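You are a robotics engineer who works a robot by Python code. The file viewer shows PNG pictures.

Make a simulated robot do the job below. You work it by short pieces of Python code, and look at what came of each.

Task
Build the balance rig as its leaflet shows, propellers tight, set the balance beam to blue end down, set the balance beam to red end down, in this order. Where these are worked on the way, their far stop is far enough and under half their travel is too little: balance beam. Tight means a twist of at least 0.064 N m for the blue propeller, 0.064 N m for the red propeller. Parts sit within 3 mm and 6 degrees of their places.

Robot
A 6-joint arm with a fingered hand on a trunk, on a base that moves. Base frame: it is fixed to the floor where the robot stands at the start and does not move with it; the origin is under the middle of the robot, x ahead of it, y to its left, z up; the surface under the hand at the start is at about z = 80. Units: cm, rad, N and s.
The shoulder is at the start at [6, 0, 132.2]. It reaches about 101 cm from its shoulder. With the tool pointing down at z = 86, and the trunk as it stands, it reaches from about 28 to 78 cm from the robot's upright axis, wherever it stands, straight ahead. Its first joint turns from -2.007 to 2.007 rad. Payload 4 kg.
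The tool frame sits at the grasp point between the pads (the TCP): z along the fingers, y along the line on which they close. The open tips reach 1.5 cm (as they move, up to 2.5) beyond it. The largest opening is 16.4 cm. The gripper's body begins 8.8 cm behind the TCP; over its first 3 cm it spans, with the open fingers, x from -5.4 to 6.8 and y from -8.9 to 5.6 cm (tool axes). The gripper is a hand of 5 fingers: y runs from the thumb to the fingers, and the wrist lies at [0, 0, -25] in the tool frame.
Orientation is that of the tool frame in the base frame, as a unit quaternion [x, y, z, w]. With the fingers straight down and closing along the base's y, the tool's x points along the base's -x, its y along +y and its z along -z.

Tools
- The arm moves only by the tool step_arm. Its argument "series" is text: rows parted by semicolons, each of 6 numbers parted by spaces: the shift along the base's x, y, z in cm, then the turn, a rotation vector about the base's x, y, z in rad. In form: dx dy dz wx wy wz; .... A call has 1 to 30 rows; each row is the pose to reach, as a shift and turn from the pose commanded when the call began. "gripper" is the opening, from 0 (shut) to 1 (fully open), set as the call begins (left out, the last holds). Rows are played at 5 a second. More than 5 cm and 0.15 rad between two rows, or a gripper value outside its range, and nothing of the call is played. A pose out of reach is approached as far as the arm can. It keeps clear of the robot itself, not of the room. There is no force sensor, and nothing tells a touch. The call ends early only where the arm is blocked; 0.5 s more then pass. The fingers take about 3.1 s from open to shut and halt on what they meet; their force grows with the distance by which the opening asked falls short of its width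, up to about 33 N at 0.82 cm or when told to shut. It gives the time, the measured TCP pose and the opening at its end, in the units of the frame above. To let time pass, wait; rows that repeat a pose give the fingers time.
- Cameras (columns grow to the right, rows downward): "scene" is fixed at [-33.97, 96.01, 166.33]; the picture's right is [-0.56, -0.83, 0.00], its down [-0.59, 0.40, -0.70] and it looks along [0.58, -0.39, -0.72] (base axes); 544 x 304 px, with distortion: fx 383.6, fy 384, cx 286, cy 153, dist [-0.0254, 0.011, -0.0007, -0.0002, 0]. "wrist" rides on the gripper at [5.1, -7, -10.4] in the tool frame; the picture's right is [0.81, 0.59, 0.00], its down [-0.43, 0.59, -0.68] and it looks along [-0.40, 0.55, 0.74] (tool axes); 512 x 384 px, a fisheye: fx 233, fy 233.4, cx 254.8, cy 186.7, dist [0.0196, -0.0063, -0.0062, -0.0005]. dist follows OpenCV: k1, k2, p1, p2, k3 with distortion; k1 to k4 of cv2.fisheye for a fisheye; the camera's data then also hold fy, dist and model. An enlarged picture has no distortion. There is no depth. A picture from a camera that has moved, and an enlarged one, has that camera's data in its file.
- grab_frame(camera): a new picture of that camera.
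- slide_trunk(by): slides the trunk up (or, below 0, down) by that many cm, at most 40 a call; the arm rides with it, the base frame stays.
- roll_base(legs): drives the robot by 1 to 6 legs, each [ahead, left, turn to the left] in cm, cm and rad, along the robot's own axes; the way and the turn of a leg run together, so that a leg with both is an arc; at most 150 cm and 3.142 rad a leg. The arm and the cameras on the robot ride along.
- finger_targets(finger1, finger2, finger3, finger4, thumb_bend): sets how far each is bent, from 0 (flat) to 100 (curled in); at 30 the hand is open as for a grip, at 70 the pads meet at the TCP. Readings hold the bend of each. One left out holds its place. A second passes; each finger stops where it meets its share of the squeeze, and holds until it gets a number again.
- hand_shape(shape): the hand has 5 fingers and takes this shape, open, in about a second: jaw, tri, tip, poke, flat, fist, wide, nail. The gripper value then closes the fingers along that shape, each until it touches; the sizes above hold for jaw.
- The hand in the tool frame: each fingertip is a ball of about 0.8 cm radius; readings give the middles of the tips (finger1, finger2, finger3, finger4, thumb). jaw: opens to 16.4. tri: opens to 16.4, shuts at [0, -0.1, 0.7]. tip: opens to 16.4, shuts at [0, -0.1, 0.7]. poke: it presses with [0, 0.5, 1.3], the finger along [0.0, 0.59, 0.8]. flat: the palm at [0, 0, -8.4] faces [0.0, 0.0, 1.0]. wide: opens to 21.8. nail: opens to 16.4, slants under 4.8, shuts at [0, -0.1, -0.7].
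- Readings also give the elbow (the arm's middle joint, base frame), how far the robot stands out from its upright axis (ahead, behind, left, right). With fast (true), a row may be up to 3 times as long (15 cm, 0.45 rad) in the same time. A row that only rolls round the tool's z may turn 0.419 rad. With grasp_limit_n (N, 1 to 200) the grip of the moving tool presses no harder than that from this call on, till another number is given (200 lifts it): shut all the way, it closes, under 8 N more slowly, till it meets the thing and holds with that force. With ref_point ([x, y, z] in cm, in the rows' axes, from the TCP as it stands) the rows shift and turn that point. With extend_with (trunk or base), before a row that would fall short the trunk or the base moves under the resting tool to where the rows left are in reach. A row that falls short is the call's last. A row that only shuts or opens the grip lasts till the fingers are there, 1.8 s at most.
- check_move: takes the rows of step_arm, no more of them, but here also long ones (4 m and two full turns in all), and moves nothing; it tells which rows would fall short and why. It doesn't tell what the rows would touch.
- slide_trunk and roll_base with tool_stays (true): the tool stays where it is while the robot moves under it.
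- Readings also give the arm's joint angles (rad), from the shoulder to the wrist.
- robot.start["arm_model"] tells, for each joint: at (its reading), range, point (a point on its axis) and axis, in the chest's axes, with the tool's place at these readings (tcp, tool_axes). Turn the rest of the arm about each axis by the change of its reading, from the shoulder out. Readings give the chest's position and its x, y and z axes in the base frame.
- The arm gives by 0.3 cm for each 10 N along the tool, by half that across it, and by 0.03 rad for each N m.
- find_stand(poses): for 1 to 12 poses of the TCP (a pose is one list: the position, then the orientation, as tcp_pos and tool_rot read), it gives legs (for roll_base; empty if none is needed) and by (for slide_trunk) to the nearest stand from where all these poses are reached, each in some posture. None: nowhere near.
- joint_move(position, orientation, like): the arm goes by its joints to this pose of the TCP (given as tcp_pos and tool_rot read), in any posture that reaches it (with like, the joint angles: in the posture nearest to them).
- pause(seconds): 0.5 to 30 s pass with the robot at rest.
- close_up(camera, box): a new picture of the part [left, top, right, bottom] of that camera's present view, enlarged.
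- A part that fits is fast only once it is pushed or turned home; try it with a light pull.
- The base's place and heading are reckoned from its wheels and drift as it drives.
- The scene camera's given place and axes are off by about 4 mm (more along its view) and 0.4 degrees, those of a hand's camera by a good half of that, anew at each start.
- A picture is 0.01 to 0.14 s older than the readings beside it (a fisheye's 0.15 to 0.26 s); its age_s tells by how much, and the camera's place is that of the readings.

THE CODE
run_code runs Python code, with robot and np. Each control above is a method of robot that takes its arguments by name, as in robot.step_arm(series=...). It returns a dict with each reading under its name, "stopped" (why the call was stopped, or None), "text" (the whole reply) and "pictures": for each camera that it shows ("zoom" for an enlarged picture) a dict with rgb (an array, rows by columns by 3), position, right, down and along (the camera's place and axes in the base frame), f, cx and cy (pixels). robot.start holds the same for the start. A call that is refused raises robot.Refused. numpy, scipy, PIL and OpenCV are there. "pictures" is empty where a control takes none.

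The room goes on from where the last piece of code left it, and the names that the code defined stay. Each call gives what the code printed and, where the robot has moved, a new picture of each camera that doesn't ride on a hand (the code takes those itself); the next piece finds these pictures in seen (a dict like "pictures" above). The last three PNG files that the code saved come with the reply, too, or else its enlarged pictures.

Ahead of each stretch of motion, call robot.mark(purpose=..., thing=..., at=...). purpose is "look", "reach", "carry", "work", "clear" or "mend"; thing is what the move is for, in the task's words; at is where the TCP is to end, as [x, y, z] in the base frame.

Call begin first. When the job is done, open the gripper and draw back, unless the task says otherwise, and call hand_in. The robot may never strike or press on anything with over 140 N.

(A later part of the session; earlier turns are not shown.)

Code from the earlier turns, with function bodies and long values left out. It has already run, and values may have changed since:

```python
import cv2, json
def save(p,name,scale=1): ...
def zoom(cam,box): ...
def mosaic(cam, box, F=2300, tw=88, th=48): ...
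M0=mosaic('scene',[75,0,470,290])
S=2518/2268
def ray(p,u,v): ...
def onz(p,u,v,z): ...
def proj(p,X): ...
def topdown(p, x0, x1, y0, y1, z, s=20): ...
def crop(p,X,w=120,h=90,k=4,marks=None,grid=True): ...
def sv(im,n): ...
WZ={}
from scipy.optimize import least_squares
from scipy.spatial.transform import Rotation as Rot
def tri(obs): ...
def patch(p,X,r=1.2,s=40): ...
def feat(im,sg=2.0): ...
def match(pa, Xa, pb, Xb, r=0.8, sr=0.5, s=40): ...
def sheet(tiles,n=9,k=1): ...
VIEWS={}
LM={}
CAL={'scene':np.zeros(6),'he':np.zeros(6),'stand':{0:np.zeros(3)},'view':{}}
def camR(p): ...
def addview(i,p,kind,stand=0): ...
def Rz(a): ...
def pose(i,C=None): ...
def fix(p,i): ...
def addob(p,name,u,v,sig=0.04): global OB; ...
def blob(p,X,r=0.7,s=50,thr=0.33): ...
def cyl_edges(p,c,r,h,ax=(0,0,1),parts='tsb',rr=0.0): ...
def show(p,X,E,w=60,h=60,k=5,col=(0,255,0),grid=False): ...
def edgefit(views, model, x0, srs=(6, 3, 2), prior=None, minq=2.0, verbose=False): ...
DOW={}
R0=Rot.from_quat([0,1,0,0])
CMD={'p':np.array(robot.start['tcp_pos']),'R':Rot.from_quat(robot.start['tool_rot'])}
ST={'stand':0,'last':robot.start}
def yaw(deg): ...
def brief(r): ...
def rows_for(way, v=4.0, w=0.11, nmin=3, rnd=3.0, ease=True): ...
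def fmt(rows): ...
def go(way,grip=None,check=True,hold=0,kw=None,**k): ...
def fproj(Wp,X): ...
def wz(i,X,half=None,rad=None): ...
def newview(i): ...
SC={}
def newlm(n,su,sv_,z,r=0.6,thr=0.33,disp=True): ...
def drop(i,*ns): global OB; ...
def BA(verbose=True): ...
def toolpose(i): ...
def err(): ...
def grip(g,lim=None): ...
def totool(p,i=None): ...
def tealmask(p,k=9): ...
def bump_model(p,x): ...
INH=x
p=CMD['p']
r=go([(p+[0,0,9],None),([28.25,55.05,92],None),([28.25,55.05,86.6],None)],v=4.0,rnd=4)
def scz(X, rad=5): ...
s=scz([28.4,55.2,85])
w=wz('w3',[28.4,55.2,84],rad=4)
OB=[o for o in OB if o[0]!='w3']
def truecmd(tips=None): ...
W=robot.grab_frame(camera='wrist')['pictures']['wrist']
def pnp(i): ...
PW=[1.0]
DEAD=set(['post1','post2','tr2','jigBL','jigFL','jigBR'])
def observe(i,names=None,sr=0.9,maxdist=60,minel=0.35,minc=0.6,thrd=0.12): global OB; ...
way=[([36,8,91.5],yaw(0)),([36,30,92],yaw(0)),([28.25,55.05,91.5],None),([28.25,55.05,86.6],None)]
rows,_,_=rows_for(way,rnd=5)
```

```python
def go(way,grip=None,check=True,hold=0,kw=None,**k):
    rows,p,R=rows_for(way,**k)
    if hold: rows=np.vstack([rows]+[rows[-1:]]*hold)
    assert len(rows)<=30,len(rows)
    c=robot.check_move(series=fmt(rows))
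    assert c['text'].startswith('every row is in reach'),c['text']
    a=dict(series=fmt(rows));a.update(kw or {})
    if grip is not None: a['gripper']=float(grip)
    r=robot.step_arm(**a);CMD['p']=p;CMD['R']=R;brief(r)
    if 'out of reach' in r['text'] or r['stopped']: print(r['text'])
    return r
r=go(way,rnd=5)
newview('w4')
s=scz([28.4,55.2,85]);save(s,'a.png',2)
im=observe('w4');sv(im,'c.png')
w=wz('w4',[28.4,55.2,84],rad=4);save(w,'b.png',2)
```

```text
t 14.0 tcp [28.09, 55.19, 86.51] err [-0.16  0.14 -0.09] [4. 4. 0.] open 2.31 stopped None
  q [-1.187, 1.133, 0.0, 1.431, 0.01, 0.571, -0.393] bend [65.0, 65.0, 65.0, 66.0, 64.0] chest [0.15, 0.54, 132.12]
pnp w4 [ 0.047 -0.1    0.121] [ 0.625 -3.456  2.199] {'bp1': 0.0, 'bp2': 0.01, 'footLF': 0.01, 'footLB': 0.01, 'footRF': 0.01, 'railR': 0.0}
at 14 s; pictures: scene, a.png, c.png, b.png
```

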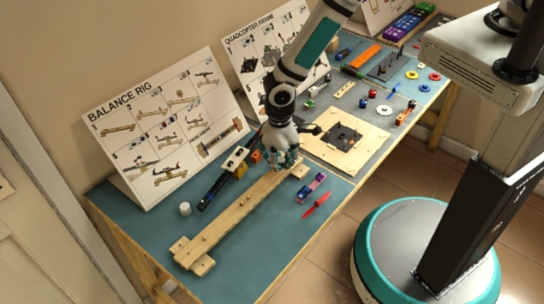

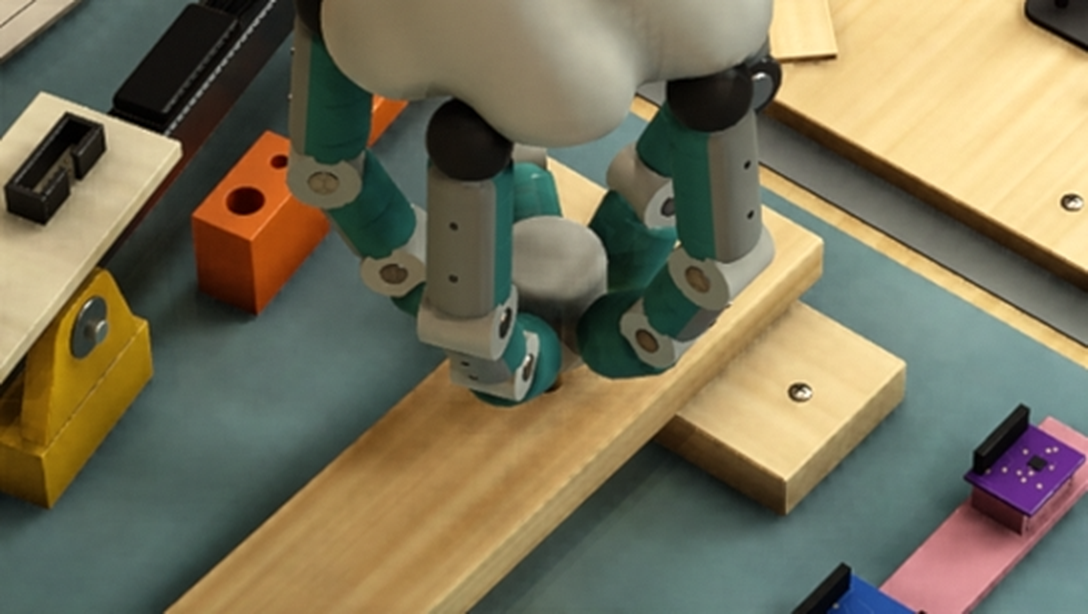

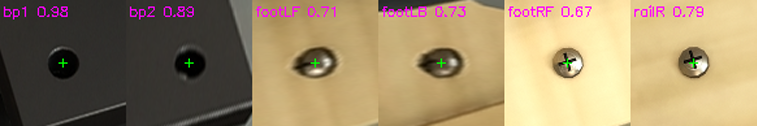

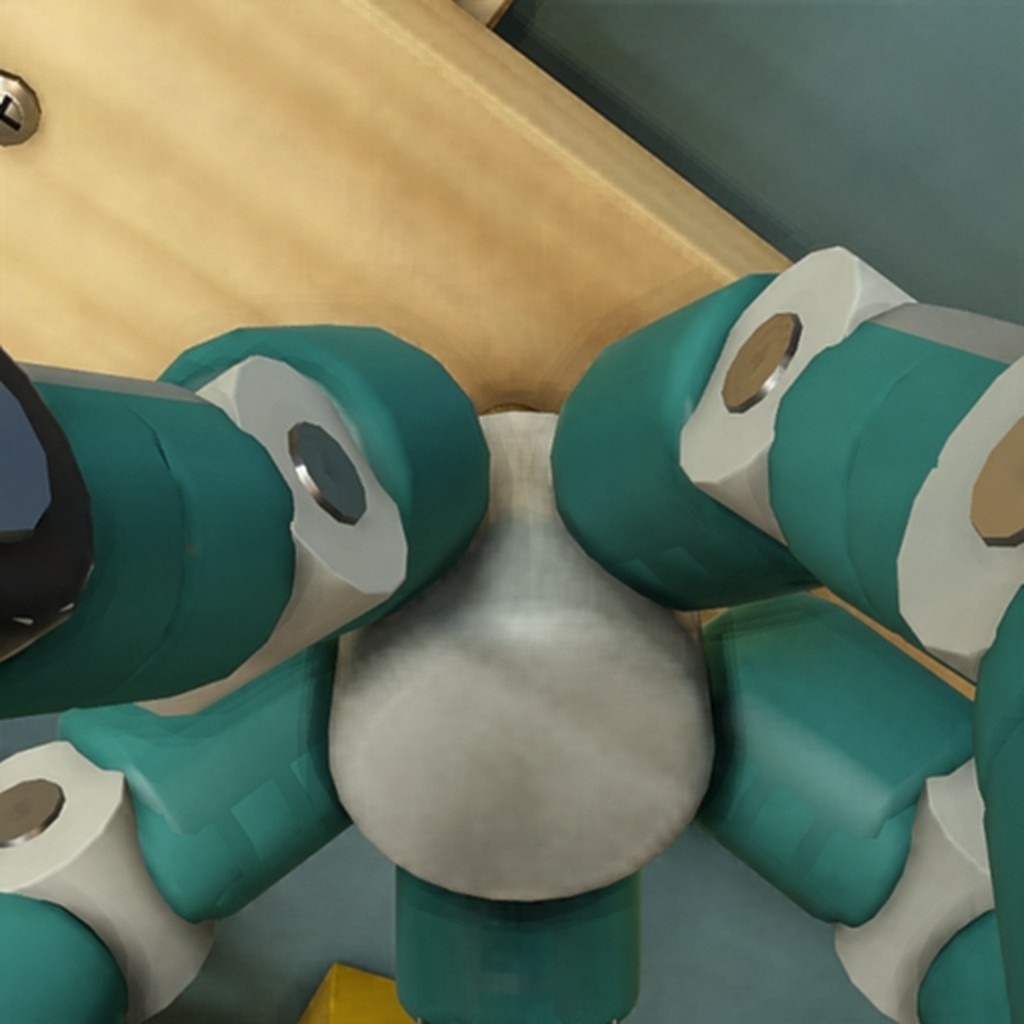

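```python
BA();Ms=fix(M0,'S');ZR=LM['railL'][2]-0.05
for n in DOW:
    mod=lambda p,x: cyl_edges(p,[x[0],x[1],ZR],x[2],x[3],parts='sb')
    DOW[n]=edgefit([Ms],mod,DOW[n],srs=(3,2,2),prior=[1,1,1,.001],verbose=True)
s=fix(s,'S');w=fix(w,'w4');tp,tR=toolpose('w4');print('tool',tp,(tR*R0.inv()).as_rotvec()*1000,'ZR',ZR)
c0=tp+tR.apply(INH[:3]);print('pred',c0)
def bm(p,x):
    E=cyl_edges(p,x[:3],1.4,2.5,[x[3],x[4],1])
    if p['vid']=='S': return [E[0][:17],E[2][8:]]
    E[1]=E[1][10:14];E[2]=E[2][8:];E[3]=E[3][8:];return E
x=edgefit([s,w],bm,[*c0,0,0],prior=[1,1,1,.015,.015],verbose=True)
dw=lambda p: cyl_edges(p,[*DOW['R'][:2],ZR],.4,1.0,parts='b')
sv(np.hstack([show(s,x[:3]+[0,0,1],bm(s,x)+dw(s),70,70,5),show(w,x[:3]+[0,0,1],bm(w,x)+dw(w),175,175,2)]),'a.png')
```

```text
scene [-0.07   0.097  0.036] [-1.336  2.955  2.531] he [-0.013 -0.001 -0.022] [ 0.04  -0.413 -5.133] stands {0: array([0., 0., 0.])}
 view w0 [ 0.007  0.015 -0.019] [-0.036 -1.021  0.92 ]
 view w1 [ 0.051 -0.027 -0.082] [ 0.664  0.918 -0.012]
 view w3 [-0.1    0.018  0.033] [-2.686 -0.964  0.023]
 view w4 [ 0.043 -0.012  0.073] [ 0.498 -1.048  1.505]
rms 0.008884648939201985 worst [('w3', 'op4', 0.02), ('w1', 'gB', 0.02), ('w3', 'wa', 0.02), ('w3', 'gB', 0.02), ('w3', 'gs2', 0.02)]
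fit [19.676 84.003  0.332  0.9  ] rms 0.69
fit [23.721 70.887  0.501  1.2  ] rms 0.4
fit [24.482 68.392  0.34   1.2  ] rms 0.38
fit [28.397 55.26   0.392  0.9  ] rms 0.24
tool [28.133 55.191 86.592] [4.495 2.955 1.508] ZR 82.38833501713282
pred [28.292 55.366 84.189]
fit [28.308 55.288 84.304 -0.009 -0.009] rms 0.47
at 14 s; pictures: a.png
```

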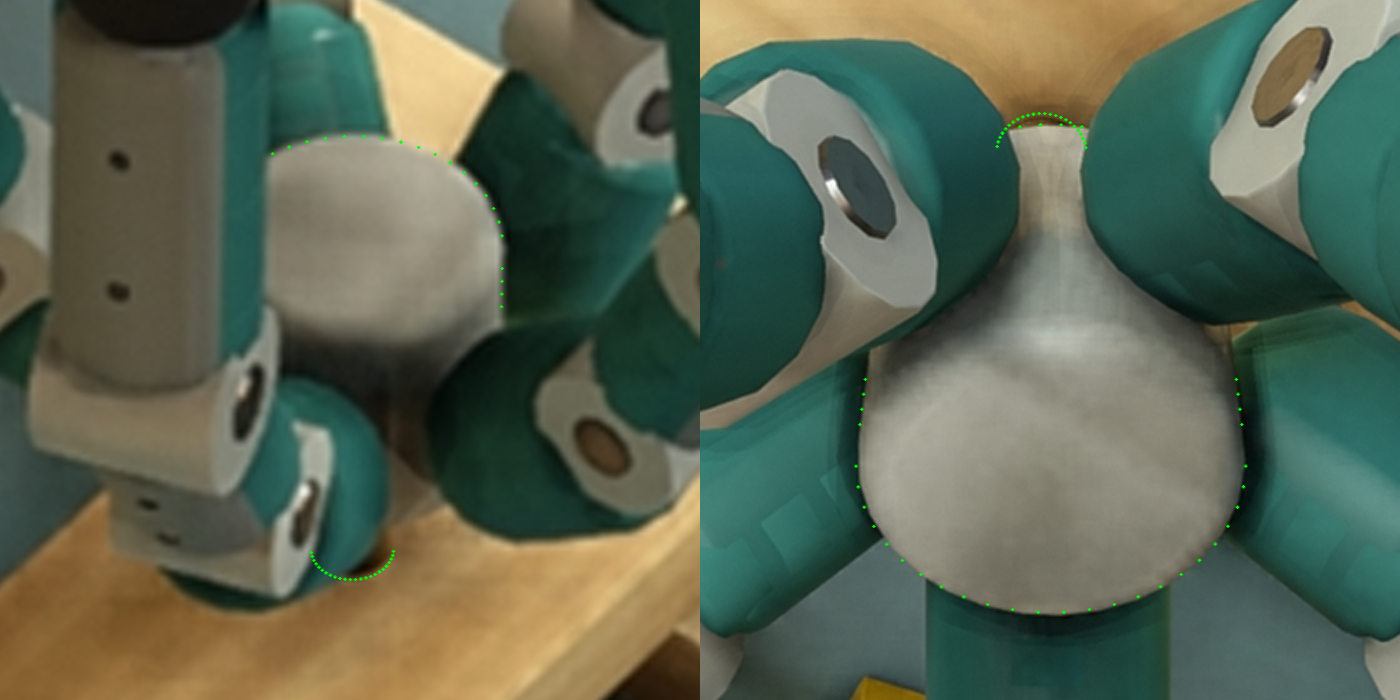

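```python
p=CMD['p']
r=go([(p+[0.07,-0.02,-0.6],None),(p+[0.07,-0.02,-2.4],None)],v=0.5,rnd=0,hold=1)
newview('w5');im=observe('w5',['footRB','footRF','railR','bp1','bp2','footLF','footLB','railL','oh1','oh2'])
s=scz([28.4,55.2,84]);w=wz('w5',[28.4,55.2,83.5],rad=4)
x=edgefit([s,w],bm,[28.4,55.26,82.45,0,0],prior=[1,1,1,.015,.015],verbose=True);print(toolpose('w5')[0],r['fingertips'])
sv(np.hstack([show(s,x[:3]+[0,0,1],bm(s,x),70,70,5),show(w,x[:3]+[0,0,1],bm(w,x),175,175,2)]),'a.png')
```

```text
t 15.7 tcp [28.25, 55.15, 84.75] err [-0.07  0.12  0.55] [4. 4. 0.] open 2.35 stopped None
  q [-1.182, 1.183, 0.0, 1.393, 0.016, 0.56, -0.401] bend [65.0, 65.0, 66.0, 66.0, 64.0] chest [-0.15, 0.35, 132.21]
pnp w5 [-0.068 -0.041  0.008] [-2.009 -0.356  2.229] {'footRF': 0.01, 'railR': 0.01, 'bp1': 0.0, 'bp2': 0.0}
fit [28.426 55.264 82.438 -0.008 -0.004] rms 0.46
[28.17  55.099 84.745] [[1.83, -0.49, 0.57], [1.27, 1.52, 0.64], [-1.03, 1.55, 0.59], [-1.67, -0.52, 0.58], [-0.02, -1.81, 0.55]]
at 16 s; pictures: scene, a.png
```

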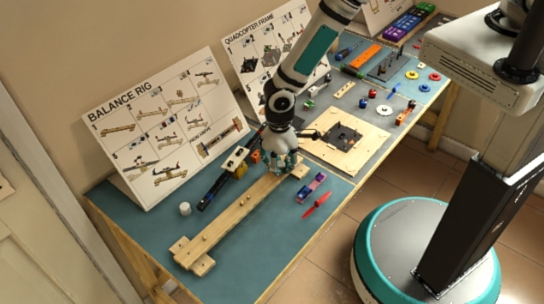

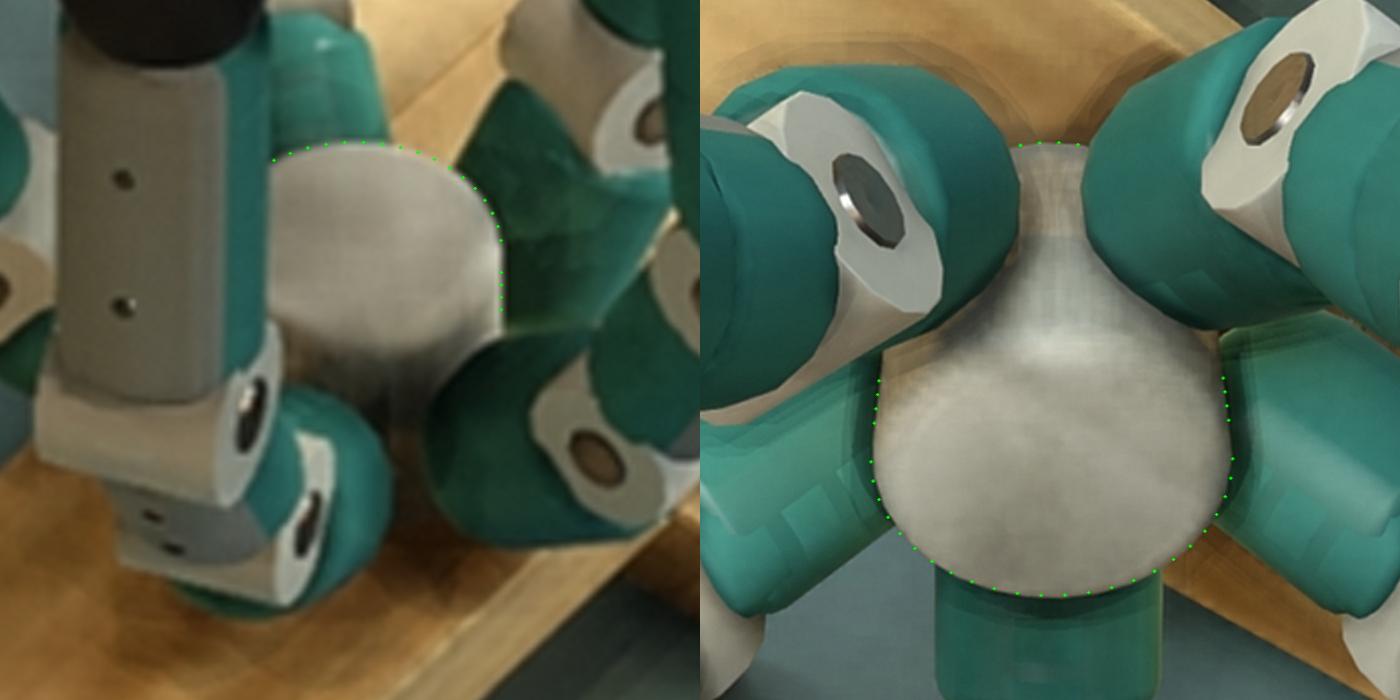

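```python
robot.mark(purpose='work',thing='white bumper',at=[28.25,55.15,84.9])
p=CMD['p']
r=go([([p[0],p[1],84.98],None)],v=0.5,rnd=0)
newview('w6');im=observe('w6',['footRB','footRF','railR','bp1','bp2','footLF','footLB'])
s=scz([28.4,55.2,84]);w=wz('w6',[28.4,55.2,83.5],rad=4)
x=edgefit([s,w],bm,[28.4,55.26,82.5,0,0],prior=[1,1,1,.015,.015],verbose=True);print(toolpose('w6')[0])
# arm model
AM=robot.start['arm_model']
def fk(q):
    R=np.eye(3);t=np.zeros(3);pts=[]
    for j in range(7):
        a=np.array(AM['axis'][j]);p=np.array(AM['point'][j]);pts.append(R@p+t)
        if np.linalg.norm(a)<.5: continue
        Rj=Rot.from_rotvec(a/np.linalg.norm(a)*(q[j]-AM['at'][j])).as_matrix();t=t+R@(p-Rj@p);R=R@Rj
    return R@np.array(AM['tcp'])+t,R@np.array(AM['tool_axes']).T,pts
print(fk(r['joint angles'])[0]+r['chest position'])
A_T=np.arctan2(*(-(LM['railL']-LM['railR'])[[0,1]]*[1,-1]));print(np.degrees(A_T))
fv=np.array([np.cos(A_T),np.sin(A_T),0]);lv=np.array([-np.sin(A_T),np.cos(A_T),0]);zv=np.array([0,0,1.])
def T(X): X=np.asarray(X,float);return np.array([X@fv,X@lv,X[2]])
def B(f,l,z): return f*fv+l*lv+z*zv
for n in DOW: print(n,T([*DOW[n][:2],ZR]))
for n in ['railL','railR','footLF','footLB','footRF','footRB','post1','post2']: print(n,T(LM[n]))
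```

```text
t 16.5 tcp [28.26, 55.13, 84.8] err [-0.06  0.1  -0.18] [4. 8. 0.] open 2.32 stopped None
  q [-1.182, 1.176, 0.0, 1.401, 0.016, 0.559, -0.401] bend [65.0, 65.0, 65.0, 66.0, 64.0] chest [0.0, 0.48, 132.13]
pnp w6 [-0.008 -0.028  0.005] [-1.132 -0.684  1.212] {'footRF': 0.0, 'railR': 0.0, 'bp1': 0.0, 'bp2': 0.0}
fit [28.418 55.263 82.443 -0.006 -0.003] rms 0.43
[28.25  55.096 84.8  ]
[28.138 55.093 85.214]
16.727412398103553
L [43.021 74.785 82.388]
big [43.12  61.06  82.388]
small [43.13  58.451 82.388]
R [43.1   44.748 82.388]
railL [43.11  79.79  82.438]
railR [43.11  39.765 82.439]
footLF [38.811 79.294 81.04 ]
footLB [47.4   79.284 81.031]
footRF [38.81  40.262 81.037]
footRB [47.399 40.258 81.033]
post1 [ 68.976 -21.17   84.953]
post2 [ 72.829 -20.728  84.953]
at 17 s; pictures: scene, 164_zoom.png, 165_zoom.png, 166_zoom.png
```

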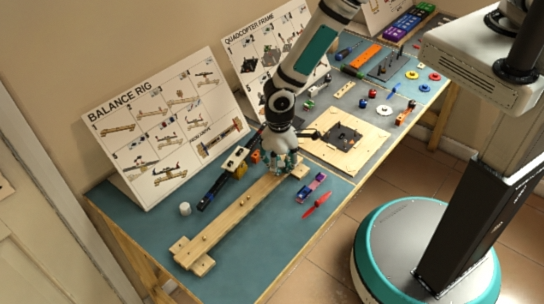

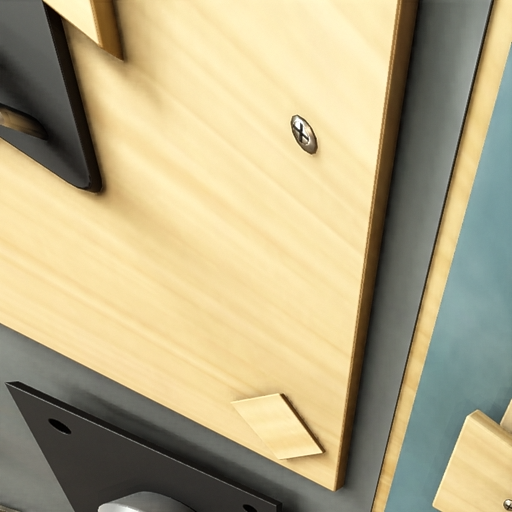

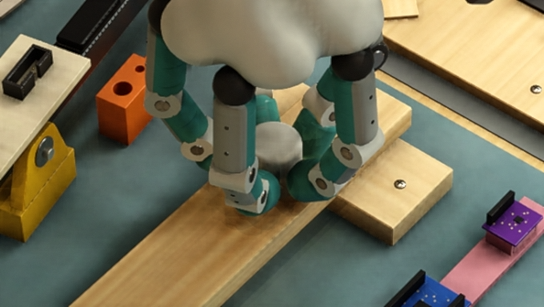

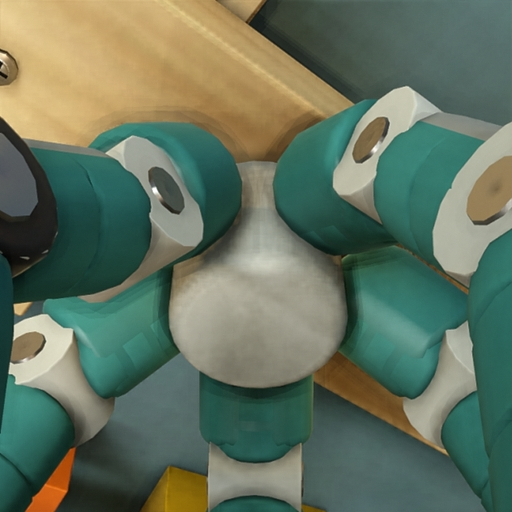

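```python
Ms=fix(M0,'S');wa=fix(WZ['a'],'w0');wd=fix(WZ['d'],'w0')
def c2(p,u,v): return (p,(u-.5)/2,(v-.5)/2)
def cm(u,v): return (Ms,u,v)
# beam: clicks in the 2x crop (origin x0,y0)
c=proj(M0,[35,66,84]);bx0=round(c[0]-280);by0=round(c[1]-300)
cb=lambda u,v:(Ms,bx0+(u-.5)/2,by0+(v-.5)/2)
for n,a,b in [('red stud top',c2(wa,99,884),cb(880,72)),('beam red end front top',c2(wa,12,866),cb(939,67)),('beam red end front bottom',c2(wa,45,769),cb(940,112)),('deck red front',c2(wa,595,1006),cb(712,378)),('bracket red front bottom',c2(wa,596,886),cb(683,608))]:
    X,res=tri([a,b]);print(n,T(X),res)
ZT=LM['footRB'][2]-1.43;print('ZT',ZT)
for n,uv in [('br blue front bottom',(579,743)),('br red front bottom',(683,608)),('br blue back bottom',(484,706))]: print(n,T(onz(*cb(*uv),ZT)))
for n,uv in [('leg foot',(1950,833)),('leg foot2',(1915,818))]: print(n,T(onz(Ms,uv[0]*S,uv[1]*S,0)))
for n,uv in [('edge',(1535,1016)),('edge2',(1000,1630)),('back',(45,1065)),('leafBL',(392,1155)),('leafBR',(958,717)),('qBL',(1017,677)),('qBR',(1392,382))]: print(n,T(onz(Ms,uv[0]*S,uv[1]*S,ZT)))
save(dict(rgb=VIEWS['w6']['rgb']),'a.png',2)
s=scz([73,-2,83],7);sv(crop(s,[73,-2,83],130,130,4),'b.png');SP=s
```

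```text
red stud top [57.472 35.232 85.48 ] [0.034 0.034]
beam red end front top [57.751 33.406 84.889] [0.706 0.706]
beam red end front bottom [56.99  33.5   83.133] [0.014 0.014]
deck red front [53.019 46.541 85.71 ] [0.089 0.089]
bracket red front bottom [52.501 48.88  79.716] [0.003 0.003]
ZT 79.60315383170992
br blue front bottom [51.548 53.676 79.603]
br red front bottom [52.578 48.811 79.603]
br blue back bottom [54.205 54.281 79.603]
leg foot [ 26.535 -80.383   0.   ]
leg foot2 [ 30.595 -80.147   0.   ]
edge [23.162 33.834 79.603]
edge2 [23.27  76.902 79.603]
back [82.517 85.789 79.603]
leafBL [63.559 77.914 79.603]
leafBR [63.358 35.74  79.603]
qBL [62.977 30.669 79.603]
qBR [ 63.07  -11.396  79.603]
at 17 s; pictures: a.png, b.png
```

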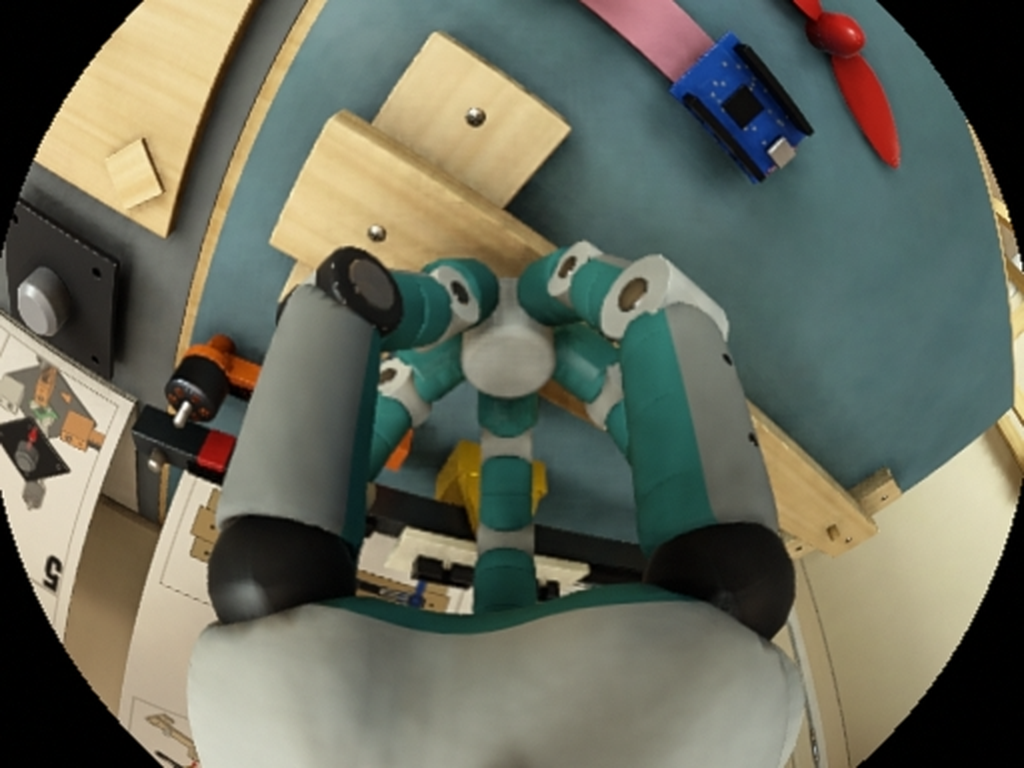

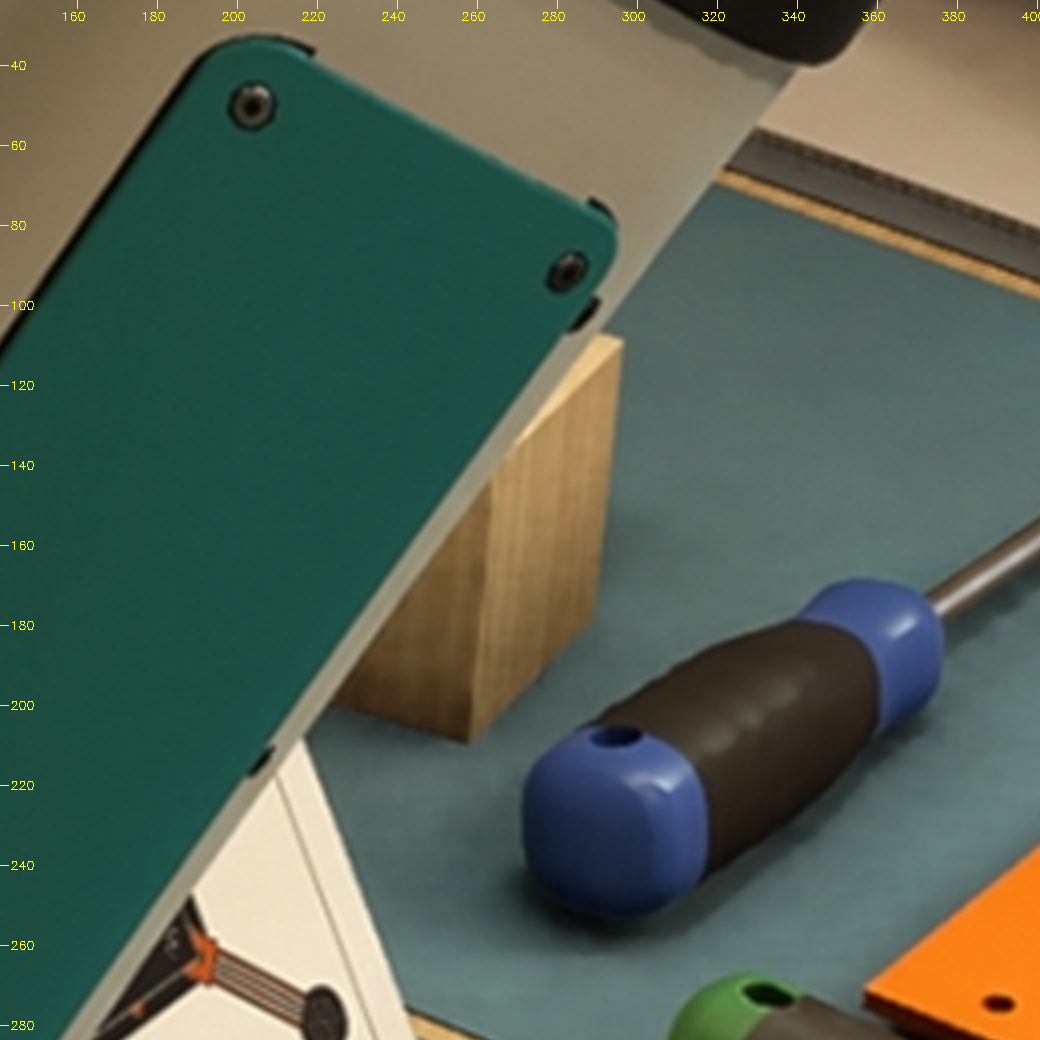

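```python
AT=np.degrees(A_T)
RNG=np.array(AM['range'])
def ik(p,R,base=(0,0,0),zc=132.15,q0=None):
    Rb=Rz(base[2]);pl=Rb.T@(np.asarray(p)-[base[0],base[1],zc]);Rl=Rb.T@R.as_matrix()
    az=np.arctan2(pl[1],pl[0]-6)
    def f(y):
        q=np.r_[y[:2],0,y[2:]];t,Rm,_=fk(q);return np.r_[t-pl,20*Rot.from_matrix(Rm@Rl.T).as_rotvec()]
    best=None
    for q7 in ([-1.5,1.5] if q0 is None else [q0]):
        s=least_squares(f,[-az,1.0,1.4,0,0.6,q7])
        if best is None or s.cost<best.cost-1e-6: best=s
    q=best.x.copy();q[5]=(q[5]+np.pi)%(2*np.pi)-np.pi
    return q,np.sqrt(2*best.cost)
def tiltR(th,psi):  # th>0: blue end down; psi: yaw before tilting
    return Rot.from_rotvec(-np.radians(th)*fv)*yaw(psi)
print(tiltR(21,0).apply([0,0,-1])@lv)
poses={'post':(B(71.1,-23.2,84.5),yaw(0)),'postH':(B(71.1,-23.2,92),yaw(0)),'bumpL':(B(55.1,70.9,82),yaw(0)),'blue':(B(43.1,77,90),tiltR(21,0)),'blueH':(B(43.1,78.8,95),tiltR(21,0)),'purple':(B(33,38.7,82),yaw(0)),'purpleH':(B(33,38.7,90),yaw(0)),'bprop':(B(36.6,-13.6,81),yaw(0))}
for f_,l_,zc in [(5,19,132),(5,19,124),(7,21,126),(3,13,126),(2,30,132),(0,33,132)]:
    b=B(f_,l_,0);print('stand',f_,l_,zc)
    for n,(p,R) in poses.items():
        q,e=ik(p,R,(b[0],b[1],A_T),zc,q0=-1);print('   ',n,q,round(e,2))
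```

```text
0.3583679495453003
stand 5 19 132
    post [ 0.609  1.76   0.206 -0.002  1.159 -1.887] 0.43
    postH [ 0.609  1.473  0.561 -0.002  1.107 -1.887] 0.0
    bumpL [-0.867  1.499  0.796 -0.001  0.849 -0.411] 0.0
    blue [-1.124  1.709  0.206 -0.156  1.544 -0.127] 0.48
    blueH [-1.134  1.64   0.206 -0.153  1.6   -0.128] 0.82
    purple [-0.734  1.01   2.281  0.006 -0.148 -0.551] 0.0
    purpleH [-0.734  0.741  2.421  0.05  -0.018 -0.595] 0.0
    bprop [ 0.9    1.065  1.959 -0.017  0.116 -2.162] 0.0
stand 5 19 124
    post [ 0.609  1.459  0.576 -0.002  1.107 -1.887] 0.0
    postH [ 0.609  1.287  0.709 -0.002  1.145 -1.886] 0.0
    bumpL [-0.868  1.292  0.981 -0.001  0.87  -0.411] 0.0
    blue [-1.124  1.452  0.494 -0.156  1.531 -0.123] 0.0
    blueH [-1.134  1.537  0.206 -0.154  1.726 -0.144] 0.19
    purple [-0.734  0.741  2.421  0.05  -0.018 -0.595] 0.0
    purpleH [-0.734  0.452  2.515 -0.005  0.177 -0.54 ] 0.0
    bprop [ 0.9    0.84   2.086 -0.009  0.215 -2.17 ] 0.0
stand 7 21 126
    post [ 0.647  1.484  0.579 -0.002  1.078 -1.925] 0.0
    postH [ 0.647  1.302  0.732 -0.002  1.106 -1.925] 0.0
    bumpL [-0.871  1.254  1.123 -0.001  0.767 -0.407] 0.0
    blue [-1.137  1.331  0.78  -0.154  1.37  -0.085] 0.0
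    blueH [-1.147  1.311  0.686 -0.148  1.484 -0.094] 0.0
    purple [-0.728  0.81   2.459  0.007 -0.126 -0.558] 0.0
    purpleH [-0.729  0.505  2.573 -0.014  0.067 -0.536] 0.0
    bprop [ 0.967  0.899  2.046 -0.01   0.195 -2.237] 0.0
stand 3 13 126
    post [ 0.524  1.419  0.708 -0.003  1.015 -1.802] 0.0
    postH [ 0.524  1.251  0.832 -0.002  1.058 -1.802] 0.0
    bumpL [-0.899  1.715  0.206 -0.     1.208 -0.379] 0.38
    blue [-1.134  1.614  0.206 -0.155  1.517 -0.132] 3.59
    blueH [-1.144  1.548  0.206 -0.153  1.559 -0.133] 4.24
    purple [-0.822  0.83   2.241 -0.01   0.073 -0.447] 0.0
    purpleH [-0.822  0.579  2.337 -0.003  0.228 -0.454] 0.0
    bprop [ 0.761  0.874  2.148 -0.018  0.119 -2.022] 0.0
stand 2 30 132
    post [ 0.698  1.753  0.206 -0.002  0.956 -1.976] 6.15
    postH [ 0.698  1.657  0.206 -0.002  1.091 -1.976] 4.94
    bumpL [-0.717  1.326  1.17  -0.001  0.647 -0.561] 0.0
    blue [-1.011  1.268  1.083 -0.214  1.117 -0.142] 0.0
    blueH [-1.025  1.203  1.063 -0.201  1.202 -0.15 ] 0.0
    purple [-0.341  1.019  2.353  0.007 -0.229 -0.945] 0.0
    purpleH [-0.342  0.736  2.5    0.018 -0.093 -0.955] 0.0
    bprop [ 0.987  1.164  1.612 -0.005  0.364 -2.261] 0.0
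stand 0 33 132
    post [ 0.71   1.753  0.206 -0.002  0.879 -1.988] 8.43
    postH [ 0.709  1.659  0.206 -0.002  1.009 -1.988] 7.18
    bumpL [-0.659  1.317  1.189 -0.002  0.637 -0.618] 0.0
    blue [-0.96   1.23   1.163 -0.237  1.067 -0.17 ] 0.0
    blueH [-0.976  1.161  1.149 -0.222  1.151 -0.179] 0.0
    purple [-0.215  1.015  2.328  0.009 -0.2   -1.073] 0.0
    purpleH [-0.215  0.736  2.472  0.028 -0.066 -1.091] 0.0
    bprop [ 0.986  1.214  1.474 -0.004  0.452 -2.261] 0.0
at 17 s; pictures: none, as the robot has not moved
```

```python
for z in (25,30,35):
    print(z,[onz(Ms,u*S,v*S,z)[:2].round(1) for u,v in [(1830,1478),(1975,1632),(2250,1400),(1837,1095),(1709,1135),(1631,1231),(1709,1510),(2198,1592),(1988,1115)]])
for b in [(2,18),(3,19)]:
    for n in ['post','postH','bumpL']: print(b,n,*ik(*poses[n],(b[0],b[1],0),132.15,-1))
sv(crop(Ms,[0,0,100],400,800,1,grid=True),'a.png')
```

```text
25 [array([-3.1, 14.5]), array([-16.7,  14.9]), array([-16.6, -16.2]), array([ 20.8, -12.2]), array([23.9, -0.3]), array([20.7, 11.7]), array([ 0.2, 23.6]), array([-23.6,  -0.3]), array([ 12.1, -21.1])]
30 [array([-4.2, 17.4]), array([-17.3,  17.8]), array([-17.2, -12.2]), array([18.8, -8.3]), array([21.9,  3.2]), array([18.8, 14.7]), array([-1. , 26.2]), array([-24. ,   3.1]), array([ 10.5, -16.9])]
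35 [array([-5.2, 20.3]), array([-17.9,  20.6]), array([-17.8,  -8.3]), array([16.9, -4.5]), array([19.8,  6.6]), array([16.8, 17.7]), array([-2.2, 28.7]), array([-24.4,   6.5]), array([  8.9, -12.8])]
(2, 18) post [ 0.284  1.483  0.754 -0.003  0.905 -1.853] 8.68145459313997e-12
(2, 18) postH [ 0.284  1.293  0.921 -0.003  0.927 -1.853] 2.6169350643258823e-14
(2, 18) bumpL [-1.216  1.608  0.578  0.     0.958 -0.355] 5.359350989416232e-14
(3, 19) post [ 0.302  1.454  0.813 -0.003  0.874 -1.871] 7.796280519369108e-13
(3, 19) postH [ 0.302  1.269  0.969 -0.003  0.903 -1.871] 1.7460675610921458e-14
(3, 19) bumpL [-1.224  1.536  0.723  0.     0.885 -0.347] 5.209982257284128e-11
at 17 s; pictures: a.png
```

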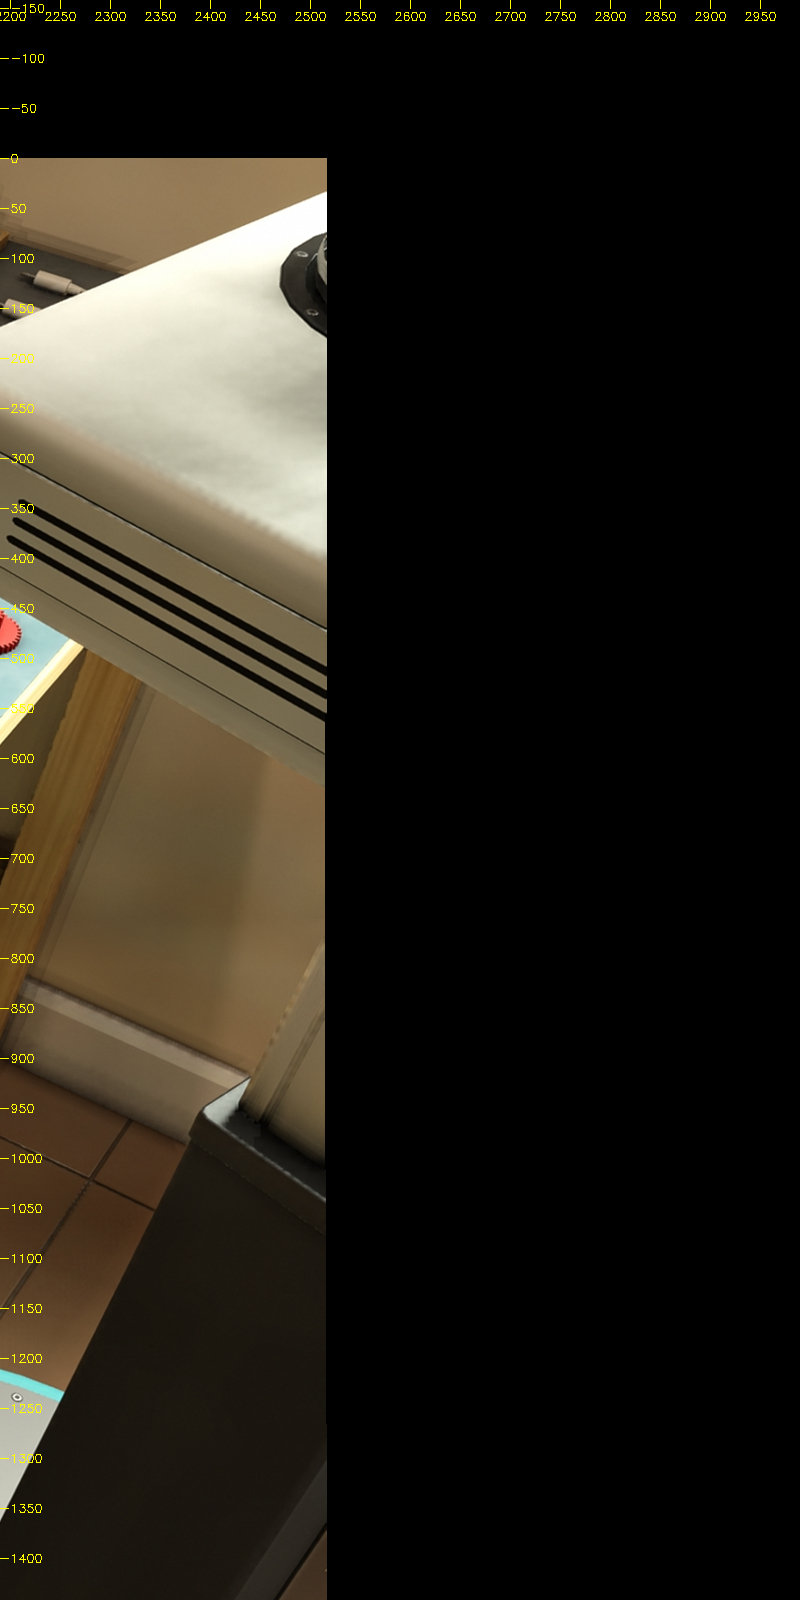

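```python
def go(way,grip=None,pre=0,hold=0,kw=None,**k):
    rows,p,R=rows_for(way,**k)
    if hold: rows=np.vstack([rows]+[rows[-1:]]*hold)
    if pre: rows=np.vstack([np.zeros((pre,6)),rows])
    assert len(rows)<=30,len(rows)
    c=robot.check_move(series=fmt(rows))
    assert c['text'].startswith('every row is in reach'),c['text']
    a=dict(series=fmt(rows));a.update(kw or {})
    if grip is not None: a['gripper']=float(grip)
    r=robot.step_arm(**a);CMD['p']=p;CMD['R']=R;brief(r)
    if 'out of reach' in r['text'] or r['stopped']: print(r['text'])
    return r
def resync():
    # the commanded pose, from check_move's fingertips
    c,_=truecmd();t=np.mean(ST['last']['fingertips'],0);R=Rot.from_quat(ST['last']['tool_rot'])
    return c-R.apply(t)
robot.mark(purpose='clear',thing='white bumper',at=[28.3,55.1,92])
r=go([(CMD['p']+[0,0,7.0],None)],grip=0.32,pre=1,v=3)
robot.mark(purpose='reach',thing='second white bumper',at=[32.4,83.8,82.1])
r=robot.roll_base(legs=[[3,19,0]]);print(r['text']);ST['last']=r
ST['stand']=1;CAL['stand'][1]=np.zeros(3)
print(resync(),CMD['p'])
```

```text
t 18.8 tcp [28.55, 54.88, 91.82] err [ 0.23 -0.15 -0.16] [4. 2. 0.] open 5.29 stopped None
  q [-1.176, 1.016, 0.0, 1.497, 0.01, 0.621, -0.403] bend [57.0, 57.0, 57.0, 57.0, 57.0] chest [0.1, 0.4, 132.19]
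time: 20.9
tcp_pos: [31.62, 73.7, 91.87]
tool_rot: [0.0, 1.0, 0.001, -0.001]
opening: 5.29
shape: jaw
bend: [57.0, 57.0, 57.0, 57.0, 57.0]
fingertips: [[3.34, -1.12, 0.53], [1.98, 2.81, 0.7], [-1.94, 2.82, 0.71], [-3.19, -1.12, 0.62], [-0.05, -3.38, 0.62]]
joint angles: [-1.176, 1.016, 0.0, 1.497, 0.01, 0.623, -0.401]
elbow: [21.19, 48.31, 147.39]
trunk travel left (down, up): [-85.0, 14.0]
robot x, y, heading: [2.95, 18.86, 0.0]
stands out: [36.0, 32.5, 61.5, 30.8]
chest position: [3.19, 19.24, 132.16]
chest axes: [[1.0, 0.0006, -0.0007], [-0.0006, 1.0, -0.0035], [0.0007, 0.0035, 1.0]]
[31.669 73.697 91.856] [28.32 55.03 91.98]
at 21 s; pictures: scene
```

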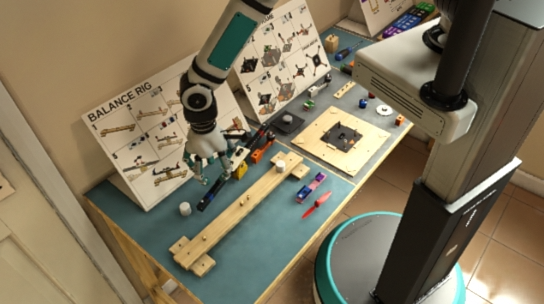

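```python
CMD['p']=np.array([31.669,73.697,91.856])
newview('w7');PW[0]=5
sv(observe('w7',sr=1.5),'a.png');PW[0]=1
BA()
save(dict(rgb=VIEWS['w7']['rgb']),'b.png',2)
Ms=fix(M0,'S');ZT=LM['footRB'][2]-1.43;ZR=ZT+2.8
w=wz('w7',[32.4,83.8,81],rad=3)
mod=lambda p,x: cyl_edges(p,[x[0],x[1],x[2]],1.4,2.5)
x=edgefit([Ms],mod,[32.4,83.8,ZT],prior=[1,1,.001],verbose=True);BL=x
sv(np.hstack([show(Ms,[x[0],x[1],81],mod(Ms,x),50,50,6),show(w,[x[0],x[1],81],mod(w,x),300,300,1)]),'c.png')
```

```text
pnp w7 [-0.049  0.015 -0.016] [1.152 2.127 0.296] {'oh1': 0.02, 'oh2': 0.03, 'footLF': 0.0, 'railL': 0.02}
scene [-0.125  0.108  0.023] [-1.184  3.239  2.85 ] he [-0.016 -0.01  -0.033] [-0.122 -0.644 -5.374] stands {0: array([0., 0., 0.]), 1: array([-0.166,  0.132, -0.001])}
 view w4 [0.062 0.012 0.069] [ 0.739 -0.961  1.109]
 view w5 [-0.045 -0.024  0.007] [-0.592 -0.216  1.048]
 view w6 [ 0.014 -0.009  0.009] [-0.2   -0.343  0.391]
 view w7 [-0.     0.    -0.006] [ 0.014 -0.068 -0.012]
rms 0.008376754926428519 worst [('w3', 'op4', 0.02), ('w1', 'gB', 0.02), ('w3', 'wa', 0.02), ('w3', 'gB', 0.02), ('w3', 'gs2', 0.02)]
fit [32.35  83.812 79.601] rms 0.51
at 21 s; pictures: a.png, b.png, c.png
```

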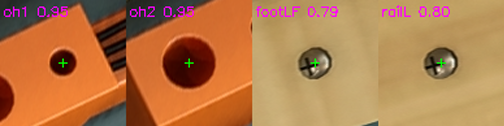

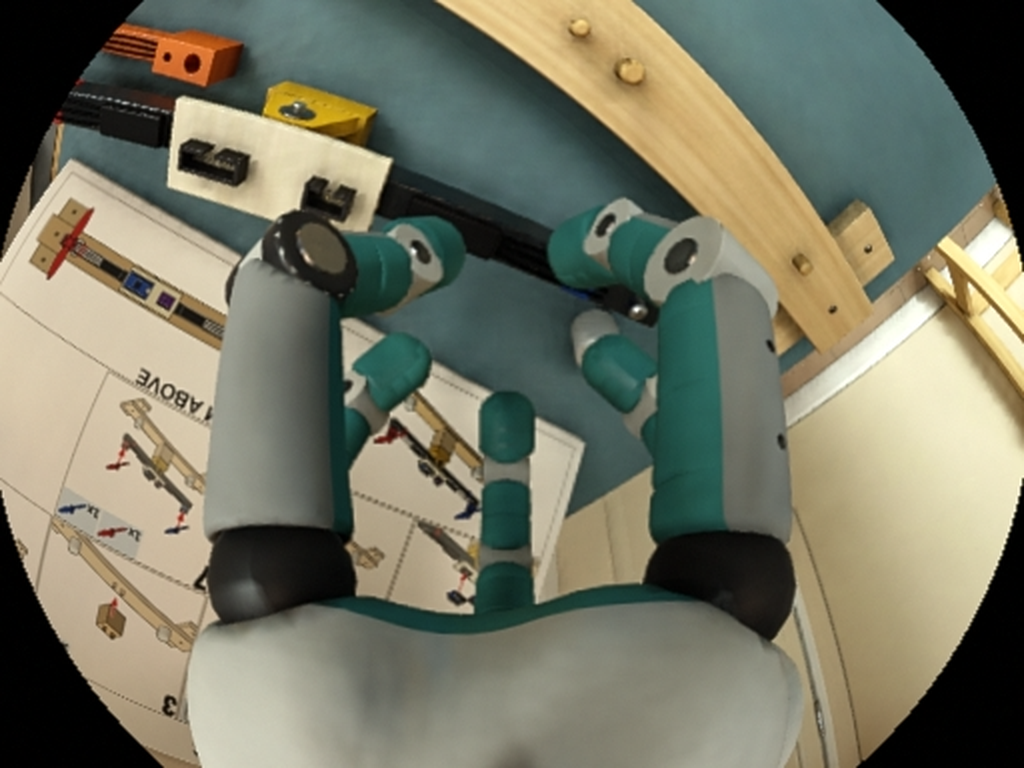

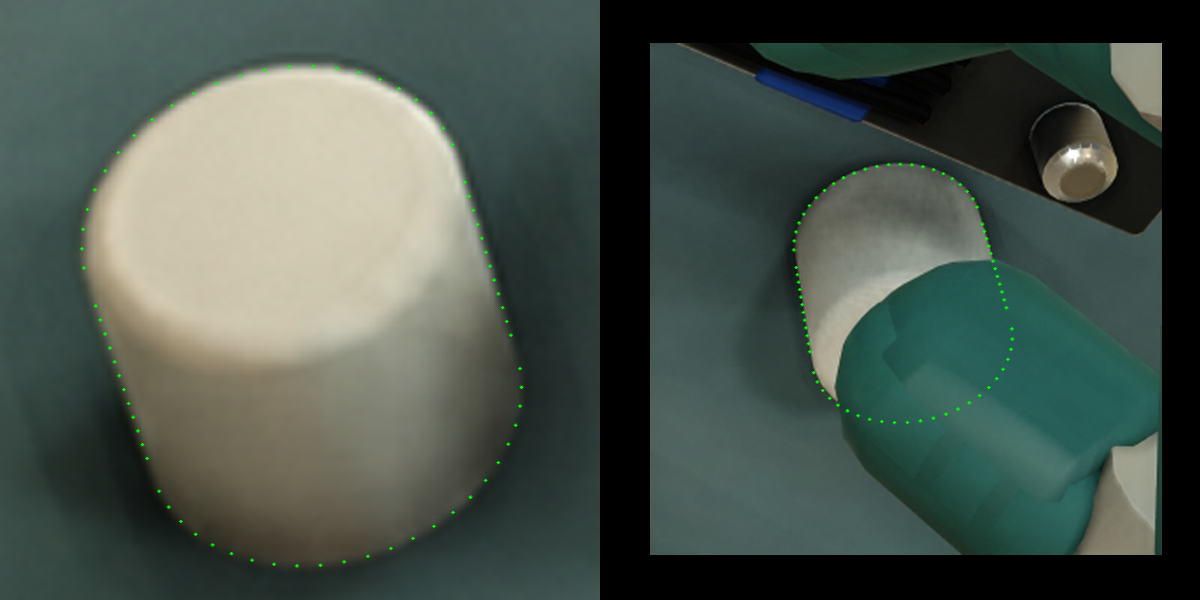

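```python
tp,tR=toolpose('w7');print(tp)
sh=scz(tp+[0,0,4],9);save(sh,'a.png',2)
wb=wz('w7',B(53.9,51.6,85),rad=6.5);save(wb,'b.png',2)
wc=fix(zoom('wrist',[150,80,400,330]),'w7');save(wc,'c.png',2)
```

```text
[31.509 73.809 91.864]
at 21 s; pictures: a.png, b.png, c.png
```

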